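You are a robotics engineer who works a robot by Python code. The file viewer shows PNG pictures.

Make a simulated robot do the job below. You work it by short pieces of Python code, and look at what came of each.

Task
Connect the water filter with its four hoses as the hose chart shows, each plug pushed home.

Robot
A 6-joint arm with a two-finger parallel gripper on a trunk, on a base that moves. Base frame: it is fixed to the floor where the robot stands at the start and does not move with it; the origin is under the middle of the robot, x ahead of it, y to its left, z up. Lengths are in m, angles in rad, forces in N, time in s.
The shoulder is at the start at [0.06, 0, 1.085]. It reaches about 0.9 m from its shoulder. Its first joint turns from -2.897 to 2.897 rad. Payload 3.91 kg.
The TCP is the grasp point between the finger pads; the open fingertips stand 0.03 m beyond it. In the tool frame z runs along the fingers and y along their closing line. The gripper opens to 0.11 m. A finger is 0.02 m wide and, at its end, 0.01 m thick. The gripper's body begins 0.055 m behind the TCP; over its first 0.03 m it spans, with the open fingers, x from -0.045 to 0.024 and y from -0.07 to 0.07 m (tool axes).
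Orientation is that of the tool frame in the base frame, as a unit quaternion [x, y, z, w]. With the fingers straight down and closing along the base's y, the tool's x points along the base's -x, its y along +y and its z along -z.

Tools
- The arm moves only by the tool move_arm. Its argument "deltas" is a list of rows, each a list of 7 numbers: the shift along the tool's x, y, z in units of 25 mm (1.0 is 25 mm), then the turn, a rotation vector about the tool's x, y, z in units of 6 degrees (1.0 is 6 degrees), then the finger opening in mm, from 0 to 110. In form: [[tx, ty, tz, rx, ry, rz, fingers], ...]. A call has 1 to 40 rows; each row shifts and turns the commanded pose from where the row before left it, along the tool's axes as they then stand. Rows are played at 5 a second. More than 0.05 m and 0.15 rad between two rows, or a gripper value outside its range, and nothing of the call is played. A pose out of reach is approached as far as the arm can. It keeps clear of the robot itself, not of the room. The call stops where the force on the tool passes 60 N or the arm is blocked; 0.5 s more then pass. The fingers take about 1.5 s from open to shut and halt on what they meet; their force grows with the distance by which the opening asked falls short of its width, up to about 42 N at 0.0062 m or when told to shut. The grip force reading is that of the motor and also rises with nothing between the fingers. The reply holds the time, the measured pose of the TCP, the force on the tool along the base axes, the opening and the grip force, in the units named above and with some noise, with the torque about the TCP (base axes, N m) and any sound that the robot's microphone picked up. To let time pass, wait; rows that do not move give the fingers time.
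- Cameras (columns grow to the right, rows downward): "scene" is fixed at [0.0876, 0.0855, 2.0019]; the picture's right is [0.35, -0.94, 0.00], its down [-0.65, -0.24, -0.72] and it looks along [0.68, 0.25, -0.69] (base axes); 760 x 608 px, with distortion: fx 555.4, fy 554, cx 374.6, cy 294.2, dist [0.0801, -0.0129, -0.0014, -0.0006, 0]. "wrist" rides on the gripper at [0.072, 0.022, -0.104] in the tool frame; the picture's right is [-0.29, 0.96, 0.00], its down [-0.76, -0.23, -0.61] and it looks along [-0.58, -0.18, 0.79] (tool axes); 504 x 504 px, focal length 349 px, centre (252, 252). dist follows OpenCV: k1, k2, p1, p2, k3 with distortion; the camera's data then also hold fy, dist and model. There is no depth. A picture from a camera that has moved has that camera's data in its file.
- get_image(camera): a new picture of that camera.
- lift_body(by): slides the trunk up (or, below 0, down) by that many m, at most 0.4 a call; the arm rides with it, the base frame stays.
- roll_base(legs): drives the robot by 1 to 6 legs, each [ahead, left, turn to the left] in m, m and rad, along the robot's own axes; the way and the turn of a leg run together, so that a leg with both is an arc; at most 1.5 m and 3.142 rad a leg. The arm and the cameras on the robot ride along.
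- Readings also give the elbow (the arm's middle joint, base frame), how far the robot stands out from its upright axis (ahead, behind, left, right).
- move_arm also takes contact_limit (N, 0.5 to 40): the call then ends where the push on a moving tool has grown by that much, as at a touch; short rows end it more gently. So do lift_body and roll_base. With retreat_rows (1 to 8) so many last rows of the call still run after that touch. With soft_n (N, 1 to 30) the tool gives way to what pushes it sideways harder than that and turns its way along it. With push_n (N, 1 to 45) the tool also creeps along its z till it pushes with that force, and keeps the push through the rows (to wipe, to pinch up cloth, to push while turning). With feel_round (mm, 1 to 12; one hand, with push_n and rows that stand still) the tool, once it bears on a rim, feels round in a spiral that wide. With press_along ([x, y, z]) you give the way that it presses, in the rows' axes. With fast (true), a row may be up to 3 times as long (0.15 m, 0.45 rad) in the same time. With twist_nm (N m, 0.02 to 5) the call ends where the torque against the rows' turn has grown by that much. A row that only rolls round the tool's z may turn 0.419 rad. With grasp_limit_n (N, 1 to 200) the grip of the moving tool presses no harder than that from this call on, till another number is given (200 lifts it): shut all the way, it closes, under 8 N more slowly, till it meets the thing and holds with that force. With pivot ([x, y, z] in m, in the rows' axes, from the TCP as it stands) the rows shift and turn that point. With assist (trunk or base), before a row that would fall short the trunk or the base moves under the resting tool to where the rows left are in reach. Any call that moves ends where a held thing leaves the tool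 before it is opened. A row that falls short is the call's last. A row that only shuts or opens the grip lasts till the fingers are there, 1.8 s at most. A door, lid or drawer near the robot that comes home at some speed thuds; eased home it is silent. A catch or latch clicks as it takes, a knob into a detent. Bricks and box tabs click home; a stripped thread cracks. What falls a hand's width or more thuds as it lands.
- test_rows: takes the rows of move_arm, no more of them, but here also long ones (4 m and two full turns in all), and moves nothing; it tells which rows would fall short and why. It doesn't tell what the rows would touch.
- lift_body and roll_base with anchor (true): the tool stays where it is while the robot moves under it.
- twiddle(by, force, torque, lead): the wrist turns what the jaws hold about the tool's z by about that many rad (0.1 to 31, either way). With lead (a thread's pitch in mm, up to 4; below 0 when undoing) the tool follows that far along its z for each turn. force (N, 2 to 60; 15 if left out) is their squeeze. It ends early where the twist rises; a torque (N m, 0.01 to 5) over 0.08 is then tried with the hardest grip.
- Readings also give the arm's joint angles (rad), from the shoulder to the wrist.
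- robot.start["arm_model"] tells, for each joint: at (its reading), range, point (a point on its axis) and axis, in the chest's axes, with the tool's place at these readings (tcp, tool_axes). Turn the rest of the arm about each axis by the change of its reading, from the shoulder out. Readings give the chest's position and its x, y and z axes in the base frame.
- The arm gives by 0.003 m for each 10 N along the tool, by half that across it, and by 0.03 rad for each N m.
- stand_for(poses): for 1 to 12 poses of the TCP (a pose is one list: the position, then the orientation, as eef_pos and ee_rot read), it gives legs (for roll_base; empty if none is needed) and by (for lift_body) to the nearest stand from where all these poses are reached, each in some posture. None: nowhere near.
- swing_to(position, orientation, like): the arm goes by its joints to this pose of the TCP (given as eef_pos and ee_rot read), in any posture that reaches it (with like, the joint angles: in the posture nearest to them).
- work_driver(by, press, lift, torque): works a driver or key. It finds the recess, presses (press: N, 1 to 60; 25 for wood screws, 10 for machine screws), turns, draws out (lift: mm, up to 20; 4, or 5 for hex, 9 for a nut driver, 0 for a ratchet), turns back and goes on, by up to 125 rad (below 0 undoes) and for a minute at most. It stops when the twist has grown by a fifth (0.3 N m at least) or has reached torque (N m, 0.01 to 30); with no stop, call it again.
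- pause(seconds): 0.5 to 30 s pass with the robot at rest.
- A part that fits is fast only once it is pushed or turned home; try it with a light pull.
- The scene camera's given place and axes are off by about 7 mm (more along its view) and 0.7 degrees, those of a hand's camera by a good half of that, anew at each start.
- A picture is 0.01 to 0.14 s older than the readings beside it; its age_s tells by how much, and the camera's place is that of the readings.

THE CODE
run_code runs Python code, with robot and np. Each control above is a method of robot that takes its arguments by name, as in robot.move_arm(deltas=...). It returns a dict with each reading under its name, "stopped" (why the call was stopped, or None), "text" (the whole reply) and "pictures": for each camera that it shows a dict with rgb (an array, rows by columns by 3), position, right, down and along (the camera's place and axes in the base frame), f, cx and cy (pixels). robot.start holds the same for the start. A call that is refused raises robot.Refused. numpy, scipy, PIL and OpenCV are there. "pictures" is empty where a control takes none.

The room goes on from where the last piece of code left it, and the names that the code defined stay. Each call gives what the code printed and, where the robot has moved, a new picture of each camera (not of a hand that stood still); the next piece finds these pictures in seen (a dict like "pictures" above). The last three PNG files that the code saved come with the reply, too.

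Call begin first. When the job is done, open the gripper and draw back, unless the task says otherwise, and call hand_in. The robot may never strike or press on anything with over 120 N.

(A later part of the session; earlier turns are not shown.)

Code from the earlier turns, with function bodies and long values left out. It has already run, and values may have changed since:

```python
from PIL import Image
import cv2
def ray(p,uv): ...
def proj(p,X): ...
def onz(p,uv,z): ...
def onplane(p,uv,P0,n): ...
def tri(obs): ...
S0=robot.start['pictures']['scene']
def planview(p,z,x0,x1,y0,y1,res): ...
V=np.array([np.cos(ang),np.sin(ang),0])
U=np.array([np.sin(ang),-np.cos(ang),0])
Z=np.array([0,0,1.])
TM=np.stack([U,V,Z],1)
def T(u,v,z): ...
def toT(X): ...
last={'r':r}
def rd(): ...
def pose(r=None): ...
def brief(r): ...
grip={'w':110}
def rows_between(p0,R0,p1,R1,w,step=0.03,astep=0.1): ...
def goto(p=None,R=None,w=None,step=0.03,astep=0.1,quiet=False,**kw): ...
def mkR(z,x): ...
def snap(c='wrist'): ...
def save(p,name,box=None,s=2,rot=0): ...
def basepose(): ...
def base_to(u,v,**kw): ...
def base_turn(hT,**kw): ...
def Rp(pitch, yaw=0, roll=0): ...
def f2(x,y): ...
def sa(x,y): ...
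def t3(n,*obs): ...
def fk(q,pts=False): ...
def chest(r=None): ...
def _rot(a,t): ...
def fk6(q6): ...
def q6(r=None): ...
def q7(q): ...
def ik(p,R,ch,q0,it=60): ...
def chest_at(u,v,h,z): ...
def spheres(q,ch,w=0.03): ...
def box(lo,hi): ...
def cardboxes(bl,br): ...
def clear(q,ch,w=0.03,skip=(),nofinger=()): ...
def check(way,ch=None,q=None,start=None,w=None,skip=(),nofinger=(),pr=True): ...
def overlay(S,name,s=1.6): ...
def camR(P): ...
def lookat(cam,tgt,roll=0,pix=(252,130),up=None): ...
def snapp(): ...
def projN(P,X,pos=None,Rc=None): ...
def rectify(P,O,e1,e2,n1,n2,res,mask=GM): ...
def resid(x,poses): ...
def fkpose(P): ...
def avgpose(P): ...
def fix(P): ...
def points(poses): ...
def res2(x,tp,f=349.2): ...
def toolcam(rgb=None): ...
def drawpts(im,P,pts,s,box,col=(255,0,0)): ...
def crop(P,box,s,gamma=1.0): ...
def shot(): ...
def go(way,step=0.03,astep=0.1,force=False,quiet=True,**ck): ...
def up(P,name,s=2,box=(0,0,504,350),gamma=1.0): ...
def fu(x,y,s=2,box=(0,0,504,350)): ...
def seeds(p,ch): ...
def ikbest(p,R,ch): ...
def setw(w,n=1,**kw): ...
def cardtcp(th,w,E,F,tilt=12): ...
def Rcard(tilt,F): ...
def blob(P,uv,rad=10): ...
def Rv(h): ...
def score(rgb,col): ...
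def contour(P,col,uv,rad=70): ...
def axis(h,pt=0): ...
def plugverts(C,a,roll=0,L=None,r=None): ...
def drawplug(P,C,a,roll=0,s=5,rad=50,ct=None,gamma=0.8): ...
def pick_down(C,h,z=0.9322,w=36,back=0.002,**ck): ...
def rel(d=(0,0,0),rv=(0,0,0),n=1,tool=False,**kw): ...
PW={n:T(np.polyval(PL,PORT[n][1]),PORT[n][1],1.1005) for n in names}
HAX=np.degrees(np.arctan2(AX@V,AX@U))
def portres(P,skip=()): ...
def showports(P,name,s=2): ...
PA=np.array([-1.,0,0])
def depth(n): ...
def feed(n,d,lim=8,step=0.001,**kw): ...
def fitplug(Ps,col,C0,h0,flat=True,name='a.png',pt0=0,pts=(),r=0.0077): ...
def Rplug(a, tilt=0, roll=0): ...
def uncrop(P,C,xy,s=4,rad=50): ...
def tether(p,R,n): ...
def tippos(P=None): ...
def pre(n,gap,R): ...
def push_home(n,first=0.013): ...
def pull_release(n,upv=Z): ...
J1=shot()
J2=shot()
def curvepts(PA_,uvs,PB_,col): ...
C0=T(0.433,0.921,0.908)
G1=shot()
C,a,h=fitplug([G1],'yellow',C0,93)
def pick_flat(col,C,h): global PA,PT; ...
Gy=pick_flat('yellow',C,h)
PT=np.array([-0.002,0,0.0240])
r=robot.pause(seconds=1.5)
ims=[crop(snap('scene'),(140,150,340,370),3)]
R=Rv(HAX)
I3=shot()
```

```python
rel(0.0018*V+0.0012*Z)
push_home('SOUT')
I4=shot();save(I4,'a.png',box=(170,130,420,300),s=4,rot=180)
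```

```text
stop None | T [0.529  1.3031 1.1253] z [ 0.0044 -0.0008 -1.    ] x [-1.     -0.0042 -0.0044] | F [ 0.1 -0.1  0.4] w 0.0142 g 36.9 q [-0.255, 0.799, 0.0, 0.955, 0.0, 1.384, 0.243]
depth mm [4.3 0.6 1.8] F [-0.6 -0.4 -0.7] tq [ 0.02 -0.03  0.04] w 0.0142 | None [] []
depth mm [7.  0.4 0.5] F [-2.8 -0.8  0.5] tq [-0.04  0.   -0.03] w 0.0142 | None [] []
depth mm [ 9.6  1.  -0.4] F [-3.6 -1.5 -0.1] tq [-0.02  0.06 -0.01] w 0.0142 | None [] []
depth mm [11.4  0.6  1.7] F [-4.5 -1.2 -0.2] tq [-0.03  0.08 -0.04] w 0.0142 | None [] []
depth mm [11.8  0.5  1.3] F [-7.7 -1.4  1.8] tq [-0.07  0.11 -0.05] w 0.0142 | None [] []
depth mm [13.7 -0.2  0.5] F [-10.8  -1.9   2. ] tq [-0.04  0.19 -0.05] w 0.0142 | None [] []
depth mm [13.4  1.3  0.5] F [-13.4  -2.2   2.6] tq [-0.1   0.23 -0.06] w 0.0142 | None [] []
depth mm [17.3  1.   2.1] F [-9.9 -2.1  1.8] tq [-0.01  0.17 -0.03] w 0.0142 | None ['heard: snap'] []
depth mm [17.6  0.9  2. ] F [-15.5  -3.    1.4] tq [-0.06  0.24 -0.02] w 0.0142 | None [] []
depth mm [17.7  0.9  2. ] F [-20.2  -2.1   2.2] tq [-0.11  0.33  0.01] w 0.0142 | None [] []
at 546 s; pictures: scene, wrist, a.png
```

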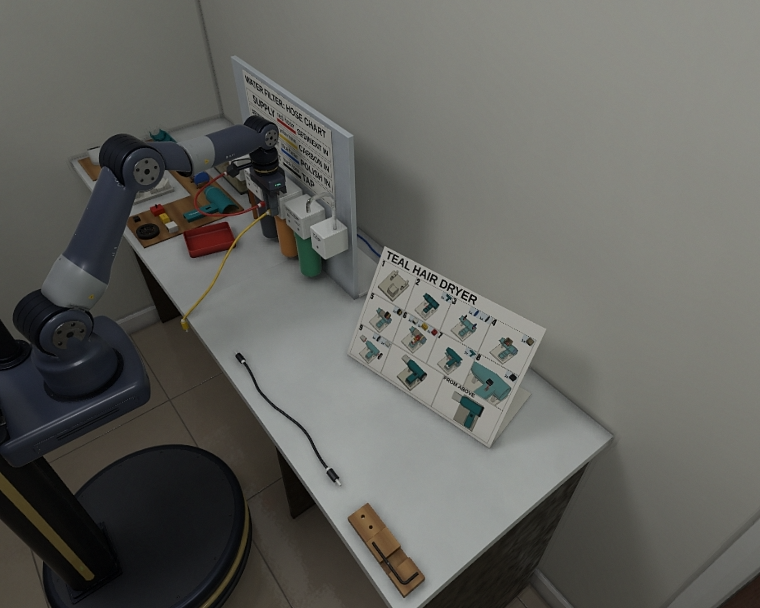

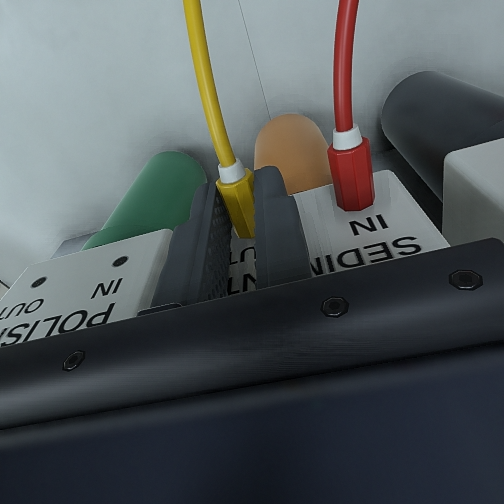

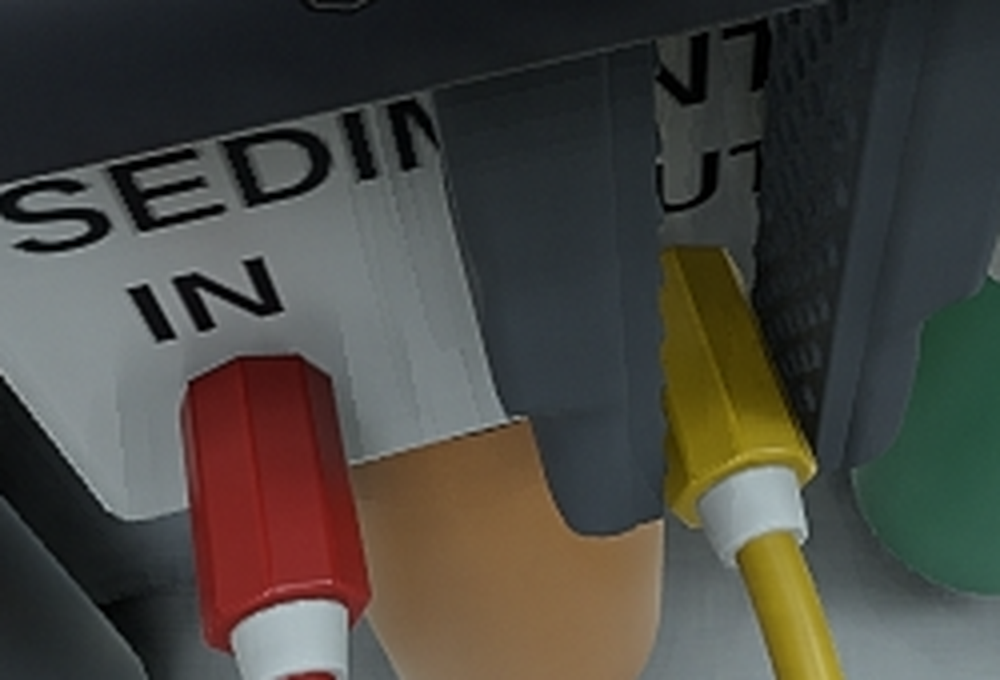

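```python
pull_release('SOUT')
go([(T(0.48,1.29,1.22),Rv(0)),(T(0.36,1.22,1.22),Rv(0))]);setw(80)
base_to(-0.24,1.12);base_to(-0.24,1.00)
C0=onz(S0,(185,324),0.885);print(toT(C0))
go([(T(0.22,1.14,1.12),Rv(70)),(C0+T(0.0,-0.02,0.125),Rv(100))]);G1=shot()
go([(C0+T(-0.03,0.0,0.125),Rplug(axis(np.radians(175),np.radians(-20))))]);G2=shot()
up(G1,'a.png');up(G2,'b.png')
```

```text
depth mm [18.5  0.1  1. ] F [-3.  -2.1  2.4] tq [-0.02  0.07 -0.06] w 0.0142 | None [] []
depth mm [18.5  0.1  0.9] F [ 0.1 -2.1 -0.1] tq [0. 0. 0.] w 0.0142 | None [] []
depth mm [18.5  0.2  0.9] F [ 0.7 -1.7 -0.3] tq [-0.04 -0.   -0.01] w 0.0142 | None [] []
depth mm [17.2  1.3  0.4] F [ 4.6 -2.1 -1.3] tq [-0.03 -0.05 -0.03] w 0.0142 | None [] []
depth mm [17.2  1.4  0.3] F [ 1.1 -2.5 -0.6] tq [-0.06 -0.02 -0.03] w 0.0142 | None [] []
stop None | T [0.5553 1.3028 1.1238] z [ 0.0011 -0.0038 -1.    ] x [-1.     -0.0023 -0.0011] | F [-0.2 -0.   0. ] w 0.0323 g 0.2 q [-0.244, 0.876, 0.0, 0.819, -0.003, 1.445, 0.236]
stop None | T [0.5535 1.3031 1.1787] z [ 0.0011 -0.0038 -1.    ] x [-1.     -0.0023 -0.0011] | F [ 0.4 -0.8 -0.2] w 0.0323 g 0.0 q [-0.244, 0.848, 0.0, 0.705, -0.003, 1.588, 0.236]
stop None | T [0.3607 1.2193 1.22  ] z [ 0.0027  0.005  -1.    ] x [-1.      0.0041 -0.0027] | F [-0.6 -0.6  0.3] w 0.0323 g 0.1 q [-0.148, 0.234, 0.0, 1.489, 0.003, 1.415, 0.147]
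stop None | T [0.361  1.2197 1.2203] z [ 0.0033  0.003  -1.    ] x [-1.      0.0041 -0.0033] | F [ 0.2 -0.1 -0.4] w 0.0802 g 0.0 q [-0.15, 0.236, 0.0, 1.485, 0.003, 1.417, 0.148]
base [-0.24   1.116 -0.007] None
base [-0.238  1.002 -0.002] None
[0.2437 1.2659 0.885 ]
stop None | T [0.244  1.2459 1.0115] z [ 0.0008  0.0018 -1.    ] x [ 0.1722 -0.9851 -0.0017] | F [-0.8 -0.  -0.6] w 0.0802 g 0.2 q [-0.529, 0.756, 0.0, 1.417, 0.0, 0.967, -1.22]
stop None | T [0.2142 1.2653 1.0097] z [ 0.3433 -0.0265 -0.9389] x [ 0.9354 -0.0811  0.3443] | F [ 0.6  0.  -0.4] w 0.0802 g 0.1 q [-0.703, 0.648, 0.0, 1.672, -0.433, 0.611, -2.028]
at 570 s; pictures: scene, wrist, a.png, b.png
```

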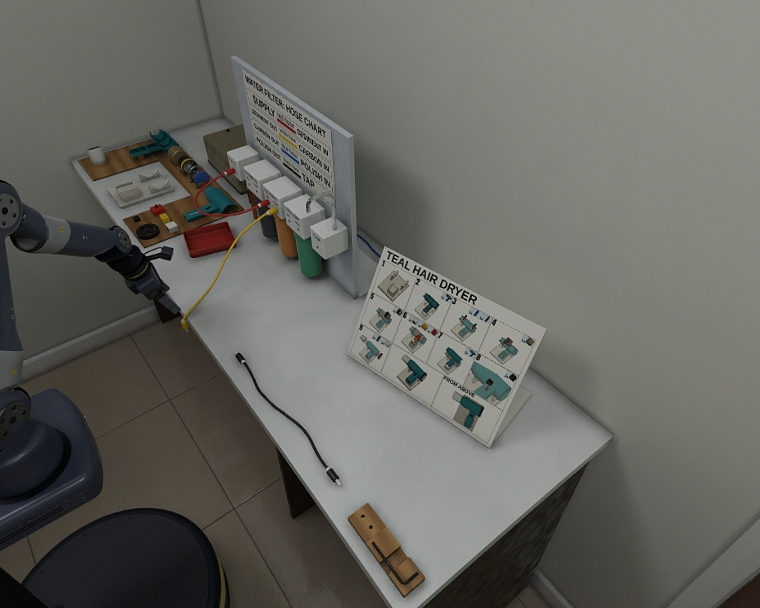

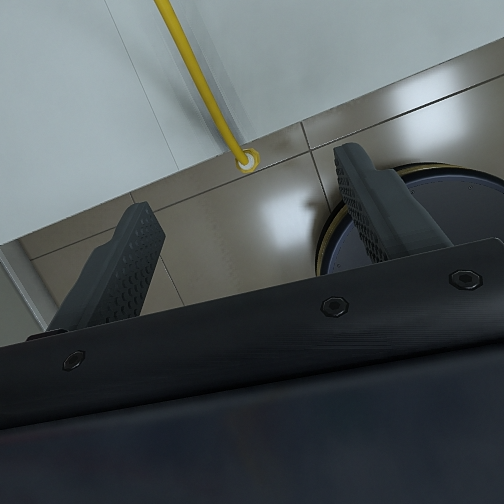

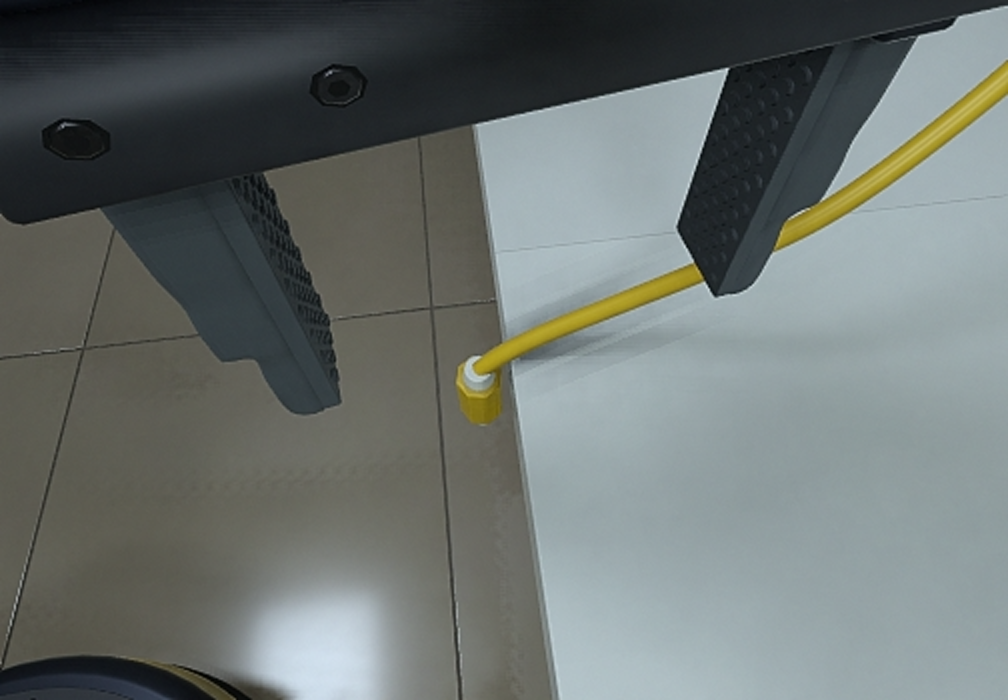

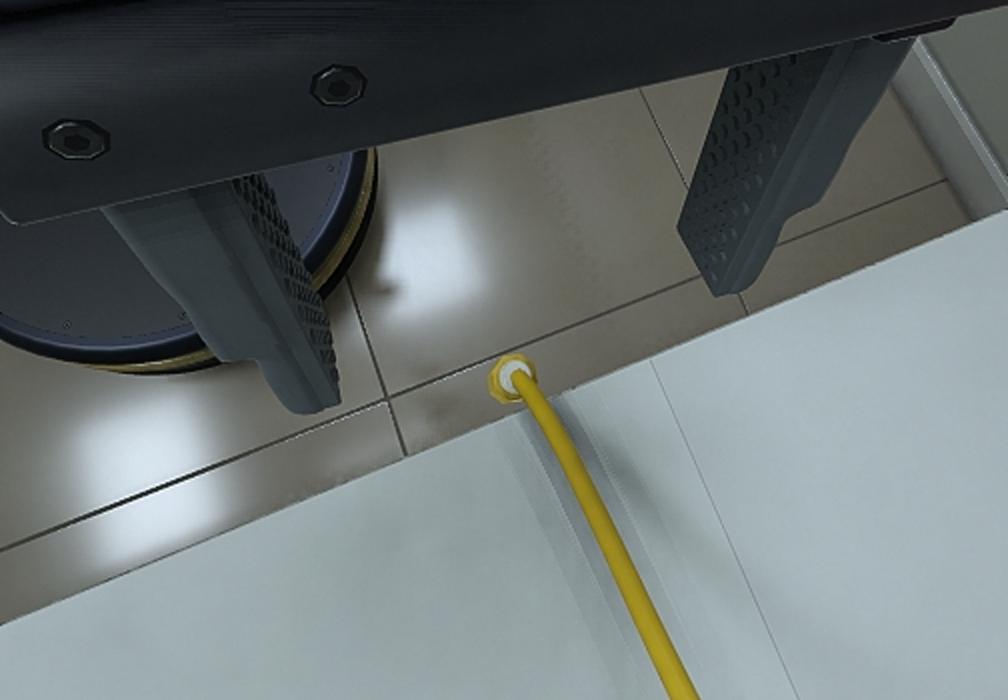

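```python
cl=t3('collar',(G1,fu(478,369)),(G2,fu(516,377)))
fe=t3('front',(G1,fu(483,406)),(G2,fu(510,380)))
d=fe-cl;print(d,np.linalg.norm(d));a=TM@d/np.linalg.norm(d);C=TM@cl+a*0.019;print(toT(C),toT(a))
print('edge',toT(onz(G2,fu(520,413),0.9)),toT(onz(G1,fu(520,400),0.9)))
def Rface(a,f):
    # tool x against the plug axis, z square to it, as near as can be to direction f
    return mkR(f-a*(f@a),-a)
for bu,bv,bz in [(-0.24,1.0,1.145),(-0.32,0.95,1.145),(-0.35,1.0,1.145),(-0.35,1.0,1.0),(-0.3,0.95,1.05)]:
  for yw in (0,20):
    ch=chest_at(bu,bv,0,bz);Rq=Rface(a,axis(np.radians(yw)))
    p0=T(0.17,1.25,1.0);R0=Rplug(axis(np.radians(175),np.radians(-30)));q,e=ik(p0,R0,ch,q6())
    print(bu,bv,bz,yw,q.round(2),round(e,4))
    check([(C-Rq[:,2]*0.10,Rq),(C-Rq[:,2]*0.0235,Rq)],ch=ch,q=q,start=(p0,R0),w=0.036)
```

```text
collar [0.2339 1.2678 0.9036] [0.0004, 0.0004]
front [0.234  1.2702 0.865 ] [0.0003, 0.0003]
[ 0.0001  0.0024 -0.0386] 0.038694498450836536
[0.234  1.269  0.8847] [ 0.0024  0.0625 -0.998 ]
edge [0.245  1.2654 0.9   ] [0.2458 1.2574 0.9   ]
-0.24 1.0 1.145 0 [-0.81  0.6   1.9  -0.96  0.5  -1.42] 0.0
  -> [0.134 1.269 0.884] err 0.0000 dq 0.23 q5min 0.50 [-1.19  1.46  1.79 -1.95  1.62  0.17] {}
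  -> [0.21  1.269 0.885] err 0.0000 dq 0.05 q5min 1.57 [-0.97  1.45  1.7  -2.17  1.57  0.06] {'table': (0.003, 'finger')}
-0.24 1.0 1.145 20 [-0.81  0.6   1.9  -0.96  0.5  -1.42] 0.0
  -> [0.14  1.235 0.882] err 0.0001 dq 0.25 q5min 0.47 [-0.91  1.57  1.96 -2.54  1.92  0.28] {}
  -> [0.212 1.261 0.884] err 0.0000 dq 0.05 q5min 1.74 [-0.76  1.49  1.82 -2.72  1.74  0.12] {'table': (-0.006, 'finger')}
-0.32 0.95 1.145 0 [-0.76  0.76  1.57 -0.75  0.58 -1.71] 0.0
  -> [0.134 1.269 0.884] err 0.0000 dq 0.20 q5min 0.54 [-1.04  1.44  1.57 -2.1   1.51 -0.05] {}
  -> [0.21  1.269 0.885] err 0.0000 dq 0.03 q5min 1.41 [-0.88  1.46  1.42 -2.25  1.41 -0.14] {'table': (0.003, 'finger')}
-0.32 0.95 1.145 20 [-0.76  0.76  1.57 -0.75  0.58 -1.71] 0.0
  -> [0.14  1.235 0.882] err 0.0001 dq 0.24 q5min 0.47 [-0.8   1.48  1.76 -2.68  1.68  0.1 ] {}
  -> [0.212 1.261 0.884] err 0.0000 dq 0.04 q5min 1.48 [-0.71  1.46  1.56 -2.78  1.48  0.01] {'table': (-0.006, 'finger')}
-0.35 1.0 1.145 0 [-0.63  0.74  1.61 -0.75  0.5  -1.82] 0.0
  -> [0.134 1.269 0.884] err 0.0001 dq 0.25 q5min 0.45 [-0.89  1.44  1.64 -2.25  1.54  0.02] {}
  -> [0.21  1.269 0.885] err 0.0000 dq 0.04 q5min 1.41 [-0.74  1.45  1.48 -2.39  1.41 -0.08] {'table': (0.003, 'finger')}
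-0.35 1.0 1.145 20 [-0.63  0.74  1.61 -0.75  0.5  -1.82] 0.0
  -> [0.14  1.235 0.882] err 0.0059 dq 0.30 q5min 0.38 [-0.61  1.48  1.78 -2.86  1.71  0.09] {}
  -> [0.212 1.261 0.884] err 0.0260 dq 0.04 q5min 1.49 [-0.55  1.46  1.58 -2.86  1.49  0.04] {'table': (-0.009, 'finger')}
-0.35 1.0 1.0 0 [-0.63  0.49  1.48 -0.47  0.82 -2.17] 0.0
  -> [0.134 1.269 0.884] err 0.0000 dq 0.20 q5min 0.59 [-0.89  1.02  1.88 -2.24  1.42 -0.13] {}
  -> [0.21  1.269 0.885] err 0.0000 dq 0.04 q5min 1.29 [-0.74  1.05  1.7  -2.37  1.29 -0.21] {'table': (0.003, 'finger')}
-0.35 1.0 1.0 20 [-0.63  0.49  1.48 -0.47  0.82 -2.17] 0.0
  -> [0.14  1.235 0.882] err 0.0067 dq 0.29 q5min 0.42 [-0.61  1.03  2.04 -2.86  1.53  0.04] {}
  -> [0.212 1.261 0.884] err 0.0236 dq 0.05 q5min 1.32 [-0.55  1.04  1.82 -2.86  1.32 -0.  ] {'table': (-0.008, 'finger')}
-0.3 0.95 1.05 0 [-0.79  0.55  1.56 -0.59  0.77 -1.89] 0.0
  -> [0.134 1.269 0.884] err 0.0000 dq 0.17 q5min 0.66 [-1.08  1.17  1.77 -2.05  1.48 -0.12] {}
  -> [0.21  1.269 0.885] err 0.0000 dq 0.04 q5min 1.38 [-0.91  1.19  1.63 -2.2   1.38 -0.19] {'table': (0.003, 'finger')}
-0.3 0.95 1.05 20 [-0.79  0.55  1.56 -0.59  0.77 -1.89] 0.0
  -> [0.14  1.235 0.882] err 0.0001 dq 0.21 q5min 0.53 [-0.85  1.19  1.98 -2.63  1.62  0.07] {}
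  -> [0.212 1.261 0.884] err 0.0000 dq 0.04 q5min 1.43 [-0.75  1.18  1.78 -2.74  1.43 -0.01] {'table': (-0.006, 'finger')}
at 570 s; pictures: none, as the robot has not moved
```

```python
base_to(-0.32,0.95)
Rq=Rface(a,U);Rs=Rface(a,axis(np.radians(-40)))
go([(T(0.16,1.25,1.0),Rplug(axis(np.radians(175),np.radians(-30)))),(C-Rq[:,2]*0.10,Rq)],astep=0.05,step=0.015);G3=shot()
go([(C-Rs[:,2]*0.105,Rs)],astep=0.05,step=0.015);G4=shot()
C_,a_,h_=fitplug([G3,G4],'yellow',C,170,flat=False,pt0=-85)
```

```text
base [-0.324  0.947 -0.009] None
stop None | T [0.1336 1.2702 0.884 ] z [ 1.      0.0039 -0.0006] x [ 0.0008 -0.0675  0.9977] | F [-0.2 -0.2  0.1] w 0.0802 g 0.1 q [-1.044, 1.44, 0.0, 1.569, -2.107, 1.503, -0.045]
stop None | T [0.1535 1.3363 0.89  ] z [ 0.7663 -0.6413 -0.0375] x [-0.0009 -0.0594  0.9982] | F [ 0.6 -0.7  0.4] w 0.0802 g 0.1 q [-1.115, 1.614, 0.0, 0.75, -1.375, 1.707, -0.71]
plug yellow [0.2338 1.2691 0.8781] head 139.3 pitch -88.5 roll -25 r 0.0077 rms 0.34
at 582 s; pictures: scene, wrist, a.png
```

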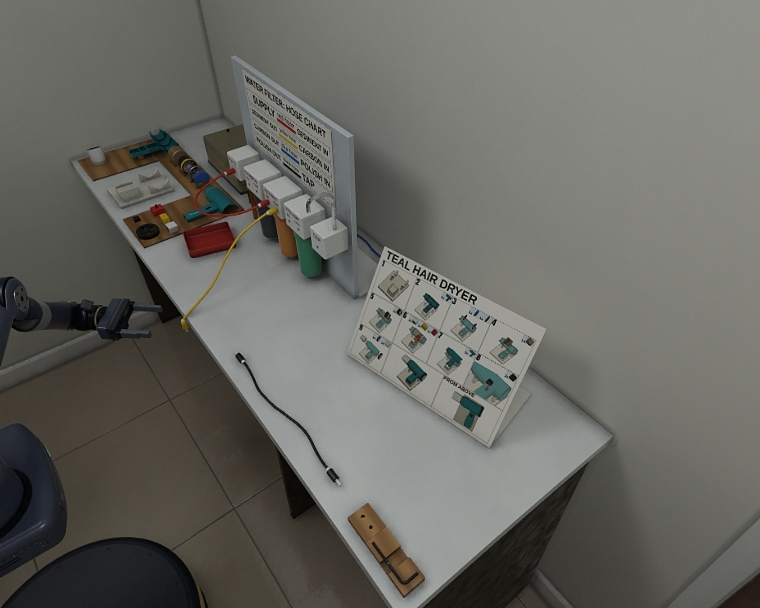

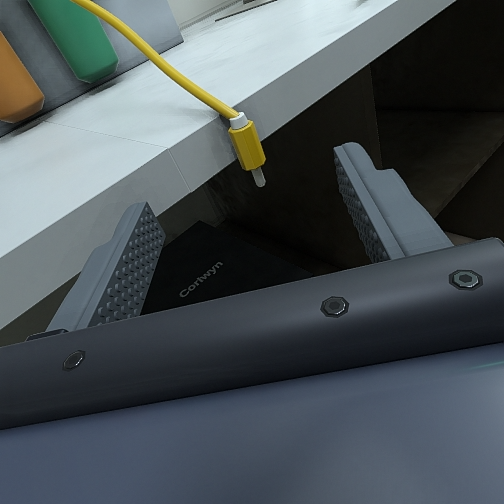

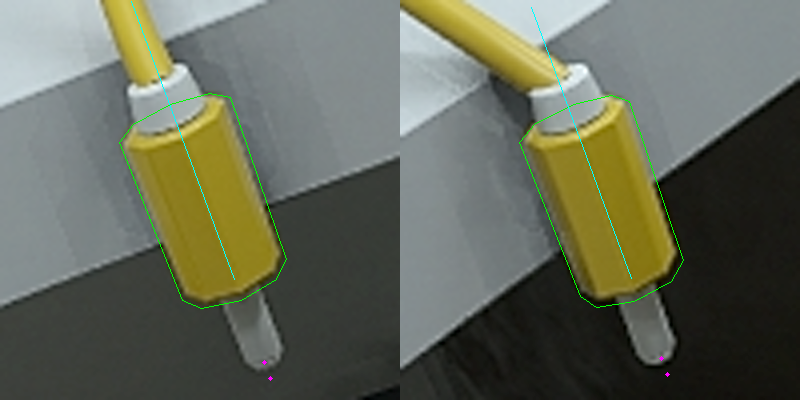

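```python
a=a_-Z;a/=np.linalg.norm(a);C=C_+0.0005*Z
Rq=Rface(a,U);PT=np.array([-0.002,0,0.0225]);pg=C-Rq@PT
go([(pg-Rq[:,2]*0.08,Rq)],astep=0.05,step=0.015);grip['w']=36
go([(pg-Rq[:,2]*0.025,Rq)],astep=0.05,step=0.015)
r=goto(pg,Rq,step=0.003,contact_limit=4)
G5=shot();Image.fromarray(drawplug(G5,C,a,s=5,rad=70)).save('a.png')
p,R=G5['tp'];print(R.T@(C-p),R.T@a)
```

```text
stop None | T [0.1312 1.2701 0.8804] z [ 0.9999  0.007  -0.0086] x [ 0.0087 -0.0092  0.9999] | F [-0.  -0.5  0.9] w 0.0802 g 0.0 q [-1.045, 1.447, 0.0, 1.567, -2.105, 1.499, -0.098]
stop None | T [0.1877 1.2699 0.8814] z [ 1.     -0.0046 -0.0078] x [ 0.0078 -0.0066  0.9999] | F [ 0.4  0.6 -1. ] w 0.0354 g 0.0 q [-0.929, 1.454, 0.0, 1.468, -2.203, 1.431, -0.169]
stop None | T [0.2108 1.2684 0.88  ] z [ 0.9999 -0.006  -0.0082] x [ 0.0082 -0.0079  0.9999] | F [-0.6  0.1  0. ] w 0.0354 g 0.1 q [-0.881, 1.461, 0.0, 1.421, -2.243, 1.398, -0.194]
[-0.0012 -0.0014  0.0237] [-1.     -0.     -0.0011]
at 590 s; pictures: scene, wrist, a.png
```

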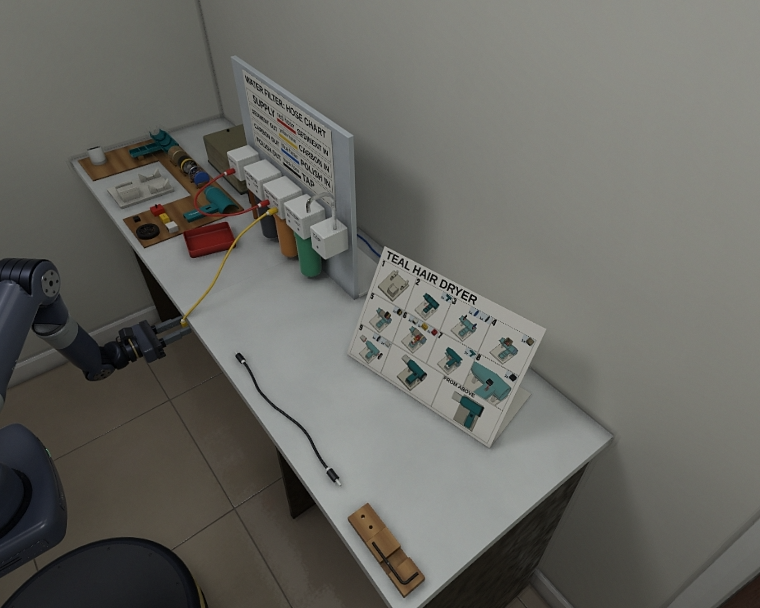

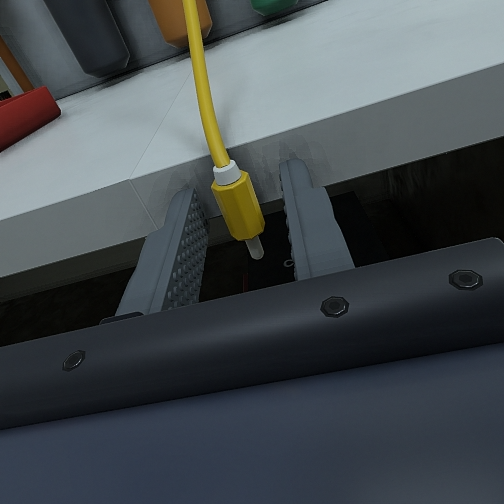

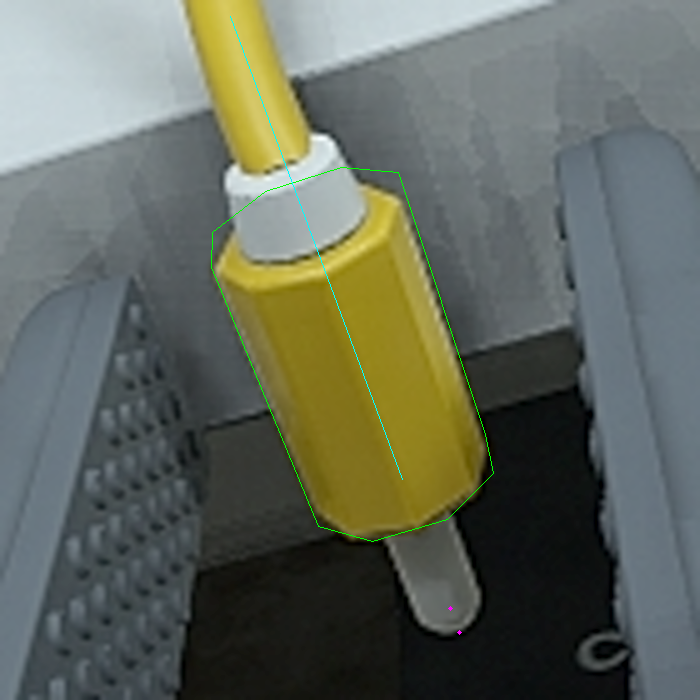

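```python
rel([0,-0.001,0],tool=True)
G5=shot()
for w in (26,22,18,14): r=robot.move_arm(deltas=[[0,0,0,0,0,0,w]]*2)
setw(0,3)
G6b=shot()
Image.fromarray(np.hstack([crop(P,(170,110,320,290),3,0.7) for P in (G5,G6b,Gy)])).save('a.png')
PT=np.array([-0.003,0,0.0228])
way=[(T(0.20,1.27,0.93),Rface(axis(np.pi,np.radians(-80)),U)),(T(0.22,1.275,1.00),Rplug(axis(np.radians(175),np.radians(-40)))),(T(0.26,1.29,1.09),Rv(165)),(T(0.32,1.36,1.15),Rv(110))]
print(tether(*pose(),'SOUT'),[tether(*w,'SOUT') for w in way]);check(way)
```

```text
stop None | T [0.2109 1.2684 0.8797] z [ 1.     -0.0046 -0.0078] x [ 0.0078 -0.0066  0.9999] | F [ 0.2 -0.1 -0.3] w 0.0354 g 0.0 q [-0.881, 1.461, 0.0, 1.421, -2.244, 1.398, -0.194]
stop None | T [0.2104 1.2688 0.8808] z [ 1.      0.0026 -0.0069] x [ 0.0069 -0.0083  0.9999] | F [ 0.1 -0.   0. ] w 0.0144 g 42.1 q [-0.881, 1.461, 0.0, 1.422, -2.253, 1.4, -0.188]
0.36707080283245 [np.float64(0.3511282843723189), np.float64(0.3104992095078923), np.float64(0.26388348557431196), np.float64(0.21781588363526036)]
  -> [0.2  1.27 0.93] err 0.0000 dq 0.08 q5min 1.20 [-0.9   1.24  1.58 -2.18  1.2  -0.27] {'table': (0.006, 'finger')}
  -> [0.22  1.275 1.   ] err 0.0000 dq 0.18 q5min 0.59 [-0.77  0.86  1.44 -1.04  0.6  -1.47] {'table': (0.028, 'finger')}
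  -> [0.26 1.29 1.09] err 0.0000 dq 0.18 q5min 0.62 [-0.59  1.01  0.67  0.    1.46 -2.3 ] {}
  -> [0.32 1.36 1.15] err 0.2354 dq 0.11 q5min 1.48 [-0.62  1.53  0.03  0.    2.01 -1.3 ] {'table': (0.048, 'finger')}
at 595 s; pictures: scene, wrist, a.png
```

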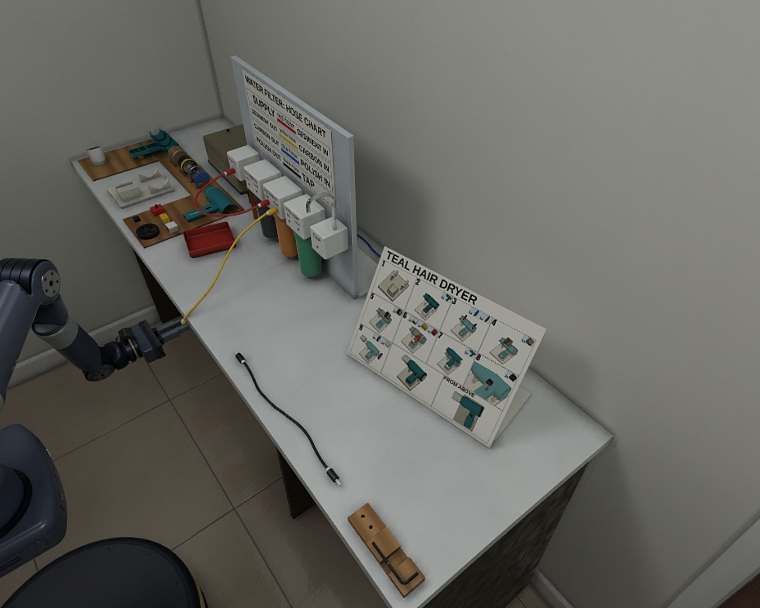

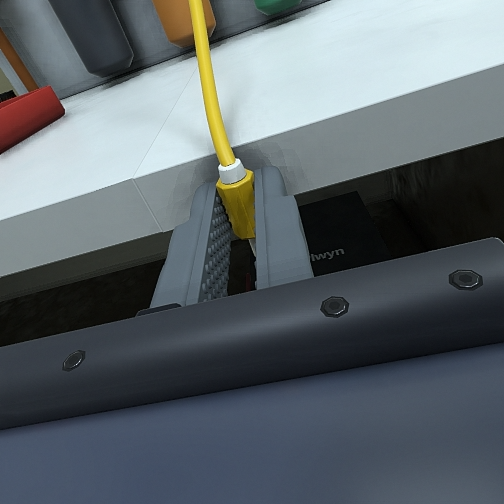

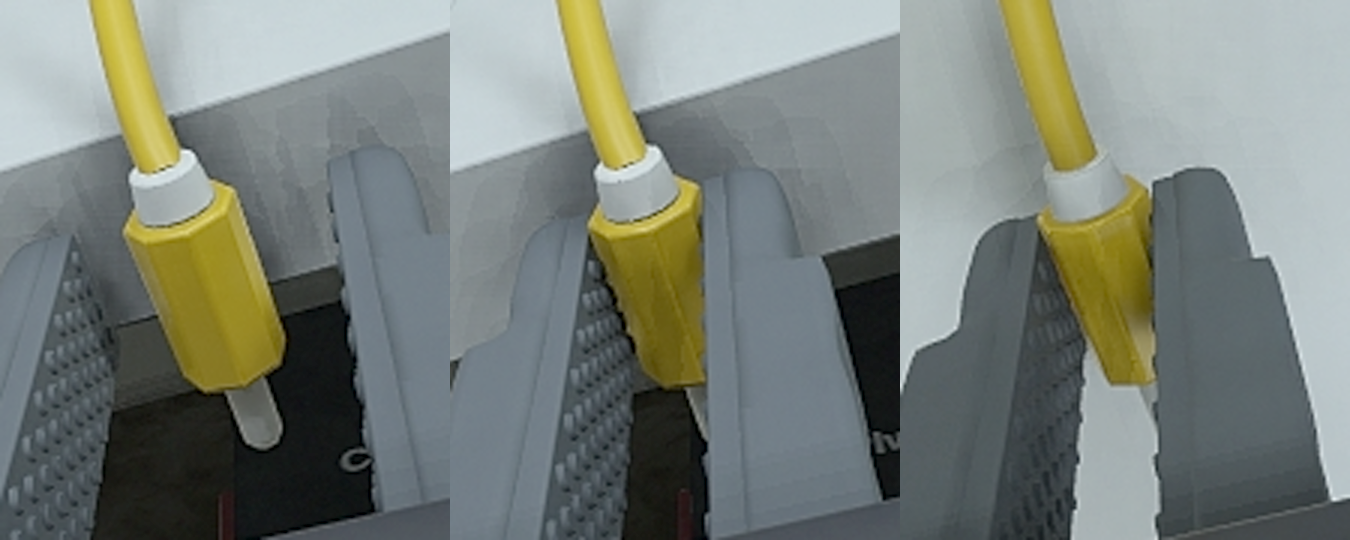

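```python
PT=np.array([-0.0025,0,0.0235])
go(way[:2]+[(T(0.24,1.285,1.07),Rv(165)),(T(0.26,1.30,1.11),Rv(125))],step=0.012,astep=0.05)
ims=[crop(snap('scene'),(140,130,340,350),3)]
r=base_to(-0.08,1.30,anchor=True);brief(r)
R=Rv(HAX)
way=[(T(0.35,1.43,1.17),Rv(85)),(T(0.46,1.47,1.17),Rv(30)),(T(0.515,1.46,1.15),R)]
print([tether(*w,'SOUT') for w in way])
for w in way:
    go([w],step=0.012,astep=0.05);ims.append(crop(snap('scene'),(140,130,340,350),3))
Image.fromarray(np.vstack([np.hstack(ims[:2]),np.hstack(ims[2:])])).save('a.png')
I3=shot();print(portres(I3));showports(I3,'b.png')
```

```text
stop None | T [0.2599 1.2996 1.1096] z [ 0.0027  0.0035 -1.    ] x [ 0.5763 -0.8172 -0.0013] | F [0.  0.  0.4] w 0.0144 g 41.9 q [-0.599, 1.009, 0.0, 0.618, 0.003, 1.508, -1.593]
base [-0.08   1.299 -0.003] None
stop None | T [0.2564 1.2999 1.1107] z [-0.002   0.0004 -1.    ] x [ 0.5786 -0.8156 -0.0014] | F [ 0.   0.7 -0.4] w 0.0144 g 41.9 q [0.002, 0.087, 0.0, 2.011, 0.0, 1.044, -2.196]
[np.float64(0.22419297544555136), np.float64(0.1903258001705267), np.float64(0.16528273519590525)]
stop None | T [0.3509 1.4302 1.1688] z [ 0.0017 -0.001  -1.    ] x [-0.0859 -0.9963  0.0009] | F [-0.3  1.  -1. ] w 0.0144 g 42.1 q [-0.339, 0.3, 0.0, 1.564, -0.002, 1.274, -1.152]
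stop None | T [0.4614 1.47   1.1727] z [-0.0038  0.0024 -1.    ] x [-0.8649 -0.5019  0.0021] | F [-0.1  0.1 -0.8] w 0.0144 g 42.1 q [-0.339, 0.604, 0.0, 1.127, 0.005, 1.41, -0.192]
stop None | T [0.5142 1.4598 1.1502] z [ 0.0031 -0.0033 -1.    ] x [-1.    -0.008 -0.003] | F [ 1.4  0.2 -0.8] w 0.0144 g 42.0 q [-0.293, 0.754, 0.0, 0.956, -0.003, 1.429, 0.281]
{}
at 627 s; pictures: scene, wrist, a.png, b.png
```

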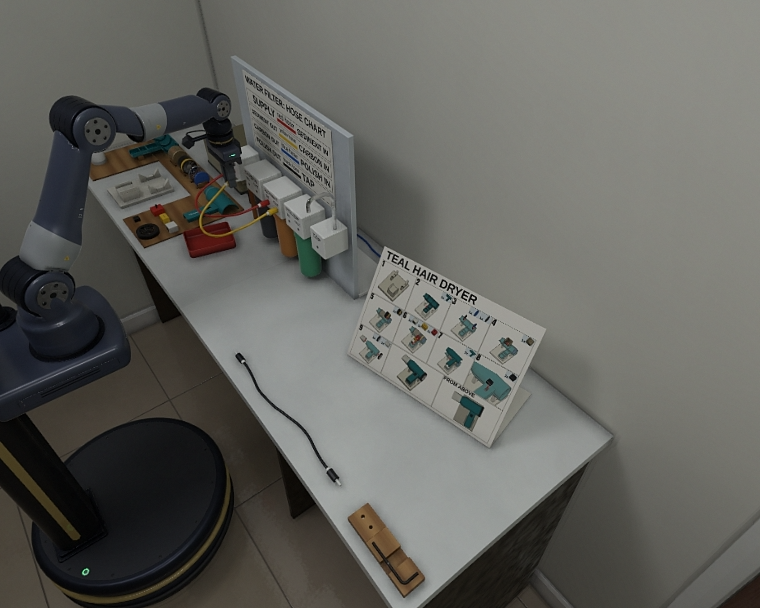

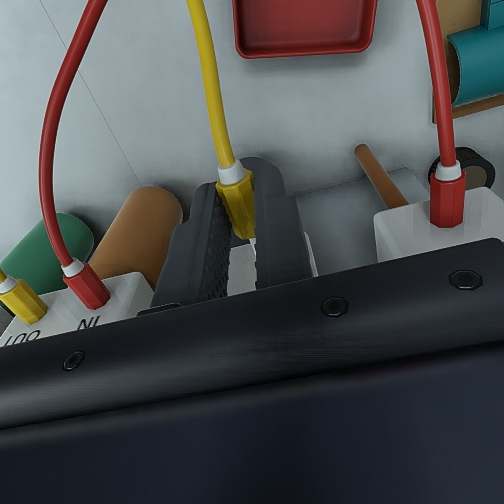

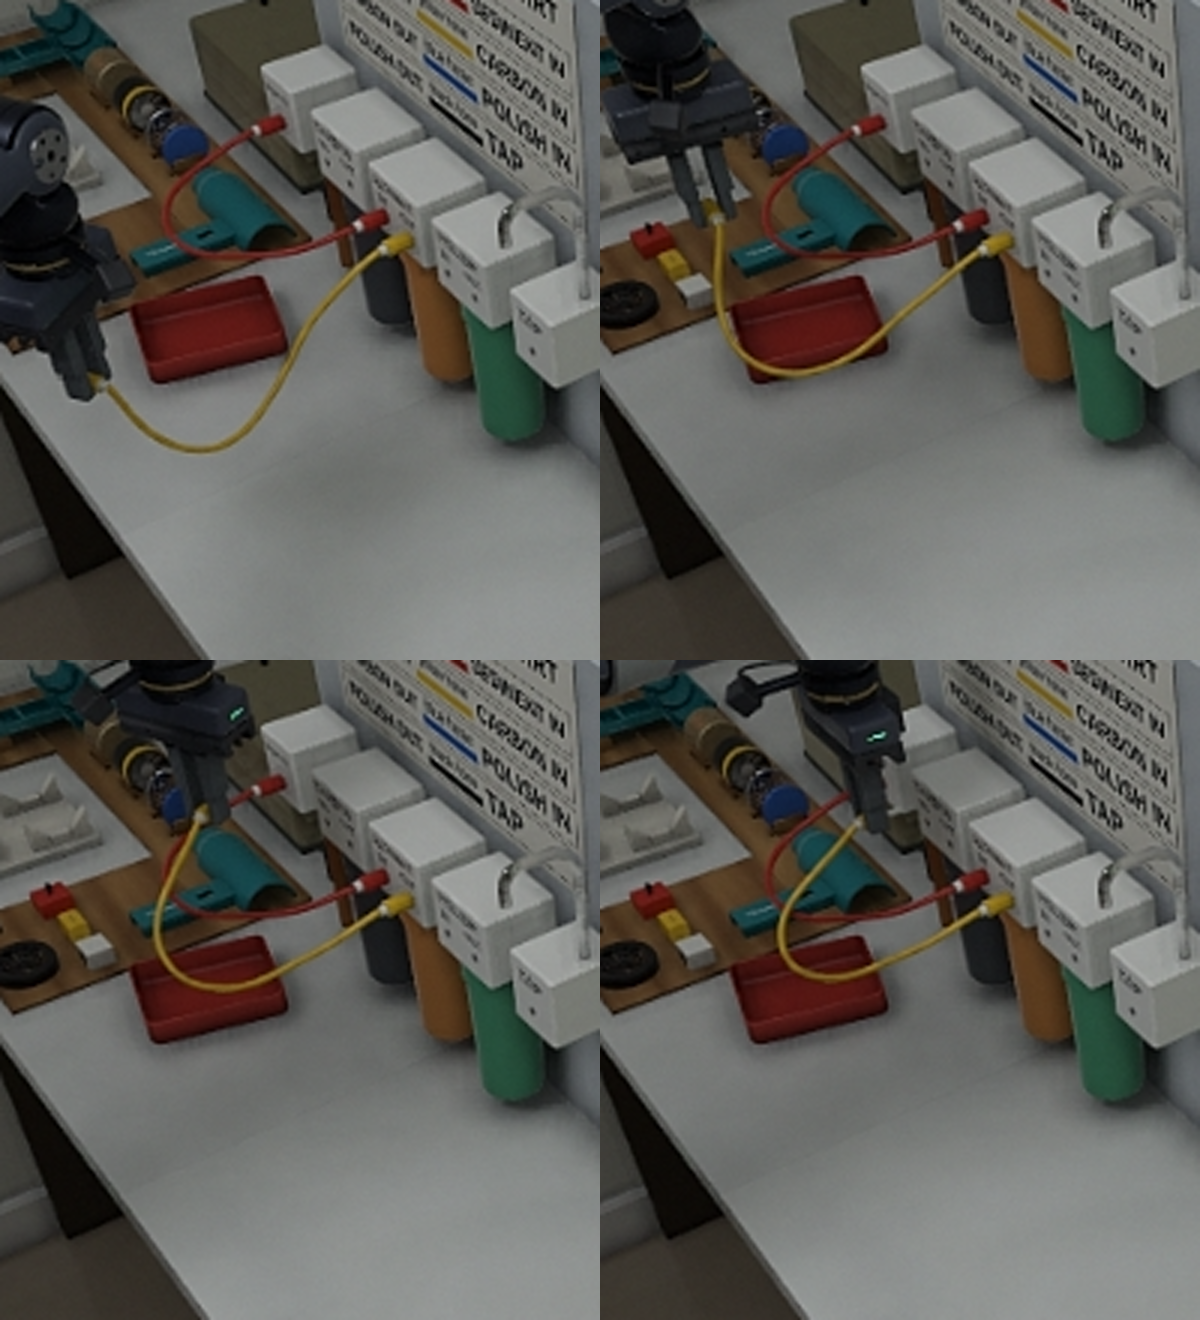

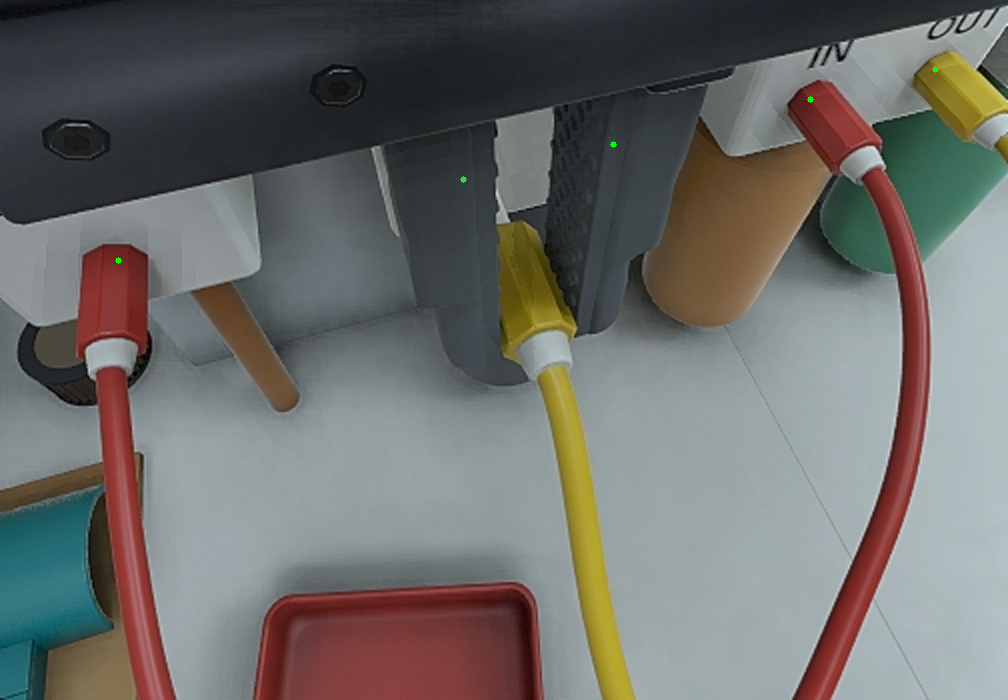

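```python
OFF=0.0007*V+0.0008*Z
go([(T(0.522,1.492,1.145),R)],step=0.01);I2=shot();print(portres(I2,skip=('SUP','SIN','SOUT')))
go([(T(0.522,1.46,1.14),R),(pre('CIN',0.008,R)+OFF,R)],step=0.01)
def trim(n):
    I=shot();e=toT(tippos(I)-PW[n]-OFF);print('tip-aim',e)
    if np.hypot(e[1],e[2])>0.0007: rel(-e[1]*V-e[2]*Z)
trim('CIN')
push_home('CIN')
I4=shot();save(I4,'a.png',box=(120,130,370,300),s=4,rot=180)
```

```text
stop None | T [0.5224 1.4916 1.1455] z [ 0.0058  0.0017 -1.    ] x [-1.     -0.0003 -0.0058] | F [ 0.4  0.1 -0.3] w 0.0144 g 41.9 q [-0.342, 0.806, 0.0, 0.88, 0.0, 1.449, 0.337]
{'CIN': array([-0.    ,  0.0014, -0.006 ]), 'COUT': array([-0.    ,  0.0007,  0.001 ])}
stop None | T [0.5274 1.4596 1.1224] z [ 0.0063 -0.0002 -1.    ] x [-0.9999 -0.0086 -0.0063] | F [-0.5  0.2  0.3] w 0.0144 g 42.1 q [-0.286, 0.81, 0.0, 0.939, -0.002, 1.388, 0.272]
tip-aim [-0.009  -0.0005 -0.0012]
stop None | T [0.5269 1.4609 1.1247] z [ 0.0069 -0.0021 -1.    ] x [-0.9999 -0.0105 -0.0069] | F [ 0.7 -0.3  0.1] w 0.0144 g 41.6 q [-0.288, 0.808, 0.0, 0.937, -0.002, 1.389, 0.274]
depth mm [5.2 1.4 2.7] F [-1.  -1.1  0.5] tq [-0.04 -0.01 -0.06] w 0.0144 | None [] []
depth mm [6.8 1.7 1.9] F [-3.  -1.5 -0.4] tq [-0.05  0.08 -0.06] w 0.0144 | None [] []
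depth mm [7.7 1.  1.3] F [-3.7 -1.5 -0.7] tq [-0.03  0.09 -0.06] w 0.0144 | None [] []
depth mm [11.8  1.3  2.3] F [-5.2 -1.4 -0.1] tq [-0.04  0.12 -0.03] w 0.0144 | None [] []
depth mm [11.9  2.3  0.8] F [-8.2 -2.   1.8] tq [-0.02  0.16 -0.06] w 0.0144 | None [] []
depth mm [13.1  0.8  1.2] F [-10.6  -2.1   1.8] tq [-0.06  0.2  -0.07] w 0.0144 | None [] []
depth mm [13.5  0.2  1.3] F [-14.   -1.8   1.3] tq [-0.07  0.27 -0.05] w 0.0144 | None [] []
depth mm [18.3  0.7  1.3] F [-11.3  -1.7   0.9] tq [-0.04  0.19 -0.04] w 0.0144 | None ['heard: snap'] []
depth mm [18.4  0.7  1.2] F [-14.4  -2.    1.7] tq [-0.08  0.23 -0.04] w 0.0144 | None [] []
depth mm [18.3  0.7  1.1] F [-19.6  -1.3   1.6] tq [-0.04  0.31 -0.03] w 0.0144 | None [] []
depth mm [18.3  0.7  1.1] F [-26.5  -2.8   1.8] tq [-0.05  0.36  0.  ] w 0.0144 | None [] []
at 648 s; pictures: scene, wrist, a.png
```

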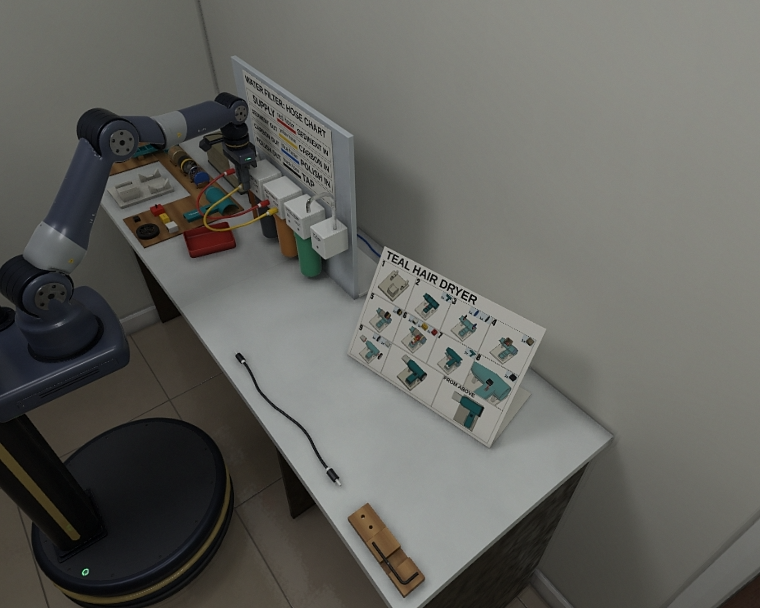

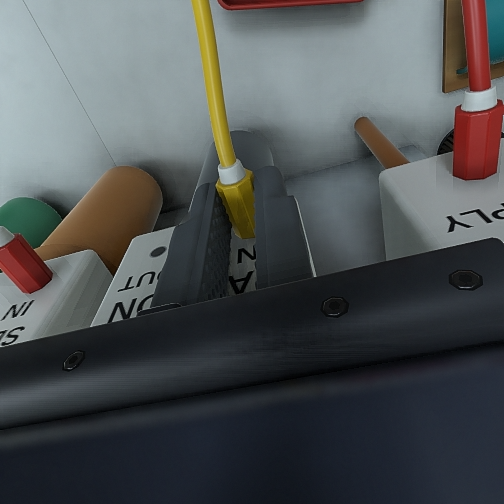

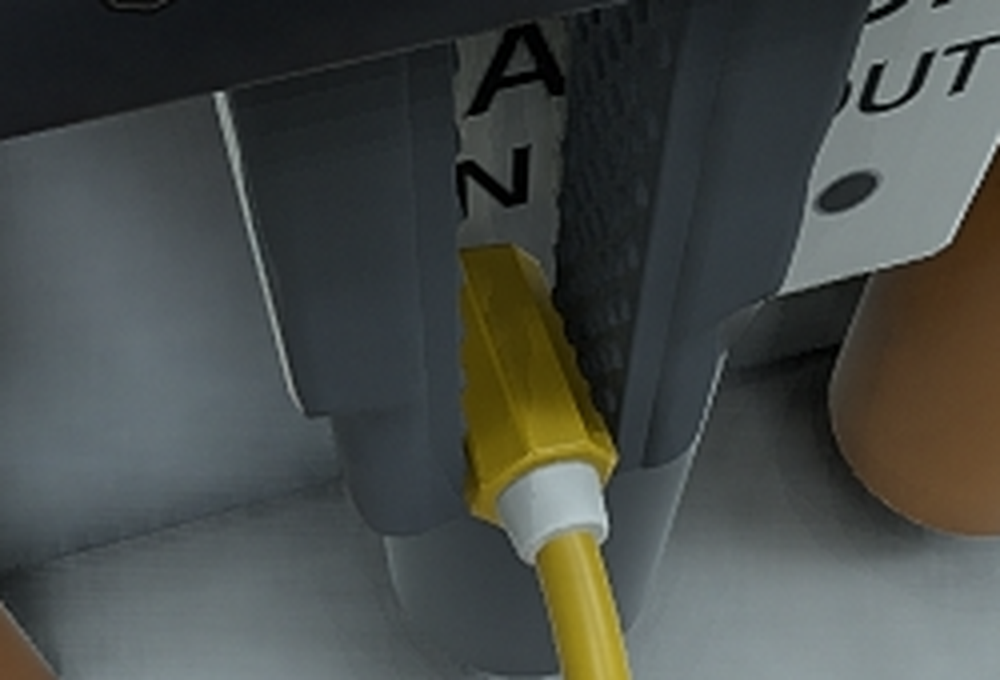

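```python
feed('CIN',-0.002,lim=None)
pull_release('CIN')
go([(T(0.43,1.39,1.25),Rp(80))]);setw(110)
J1=shot();up(J1,'a.png')
print(curvepts(J1,[],J1,'red'))
```

```text
depth mm [18.4  0.8  1.2] F [-21.1  -3.3   1.2] tq [-0.07  0.33 -0.07] w 0.0144 | None [] []
depth mm [18.4  0.7  1.3] F [-4.4 -1.5  0.6] tq [-0.01  0.03 -0.01] w 0.0144 | None [] []
depth mm [18.4  0.7  1.3] F [-1.9 -0.7  2.1] tq [ 0.01 -0.01 -0.04] w 0.0144 | None [] []
depth mm [18.4  0.8  1.4] F [2.1 0.3 0.2] tq [ 0.   -0.09  0.01] w 0.0144 | None [] []
depth mm [18.4  0.8  1.4] F [ 4.9 -0.8  0.1] tq [ 0.   -0.15  0.02] w 0.0144 | None [] []
depth mm [18.4  0.8  1.4] F [3.2 0.1 0.1] tq [ 0.01 -0.13 -0.02] w 0.0144 | None [] []
stop None | T [0.5548 1.4608 1.1242] z [ 0.0052  0.0036 -1.    ] x [-1.     -0.008  -0.0052] | F [ 0.3 -1.  -0.4] w 0.0324 g 0.1 q [-0.274, 0.883, 0.0, 0.805, 0.002, 1.447, 0.262]
stop None | T [0.5533 1.4607 1.1797] z [ 0.0058  0.0017 -1.    ] x [-1.     -0.0042 -0.0058] | F [-0.6 -0.3  0.3] w 0.0324 g 0.1 q [-0.276, 0.86, 0.0, 0.681, 0.002, 1.595, 0.264]
stop None | T [0.4309 1.3894 1.2501] z [ 0.1721  0.0008 -0.9851] x [-0.9851  0.0001 -0.1721] | F [ 0.6 -0.2  0.2] w 0.0324 g 0.1 q [-0.213, 0.33, 0.0, 1.29, -0.035, 1.354, 0.211]
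stop None | T [0.4307 1.3905 1.2503] z [ 0.1689 -0.0023 -0.9856] x [-0.9856 -0.0002 -0.1689] | F [-0.5 -0.4 -0.8] w 0.11 g 0.2 q [-0.215, 0.333, 0.0, 1.285, -0.037, 1.358, 0.213]
None
at 661 s; pictures: scene, wrist, a.png
```

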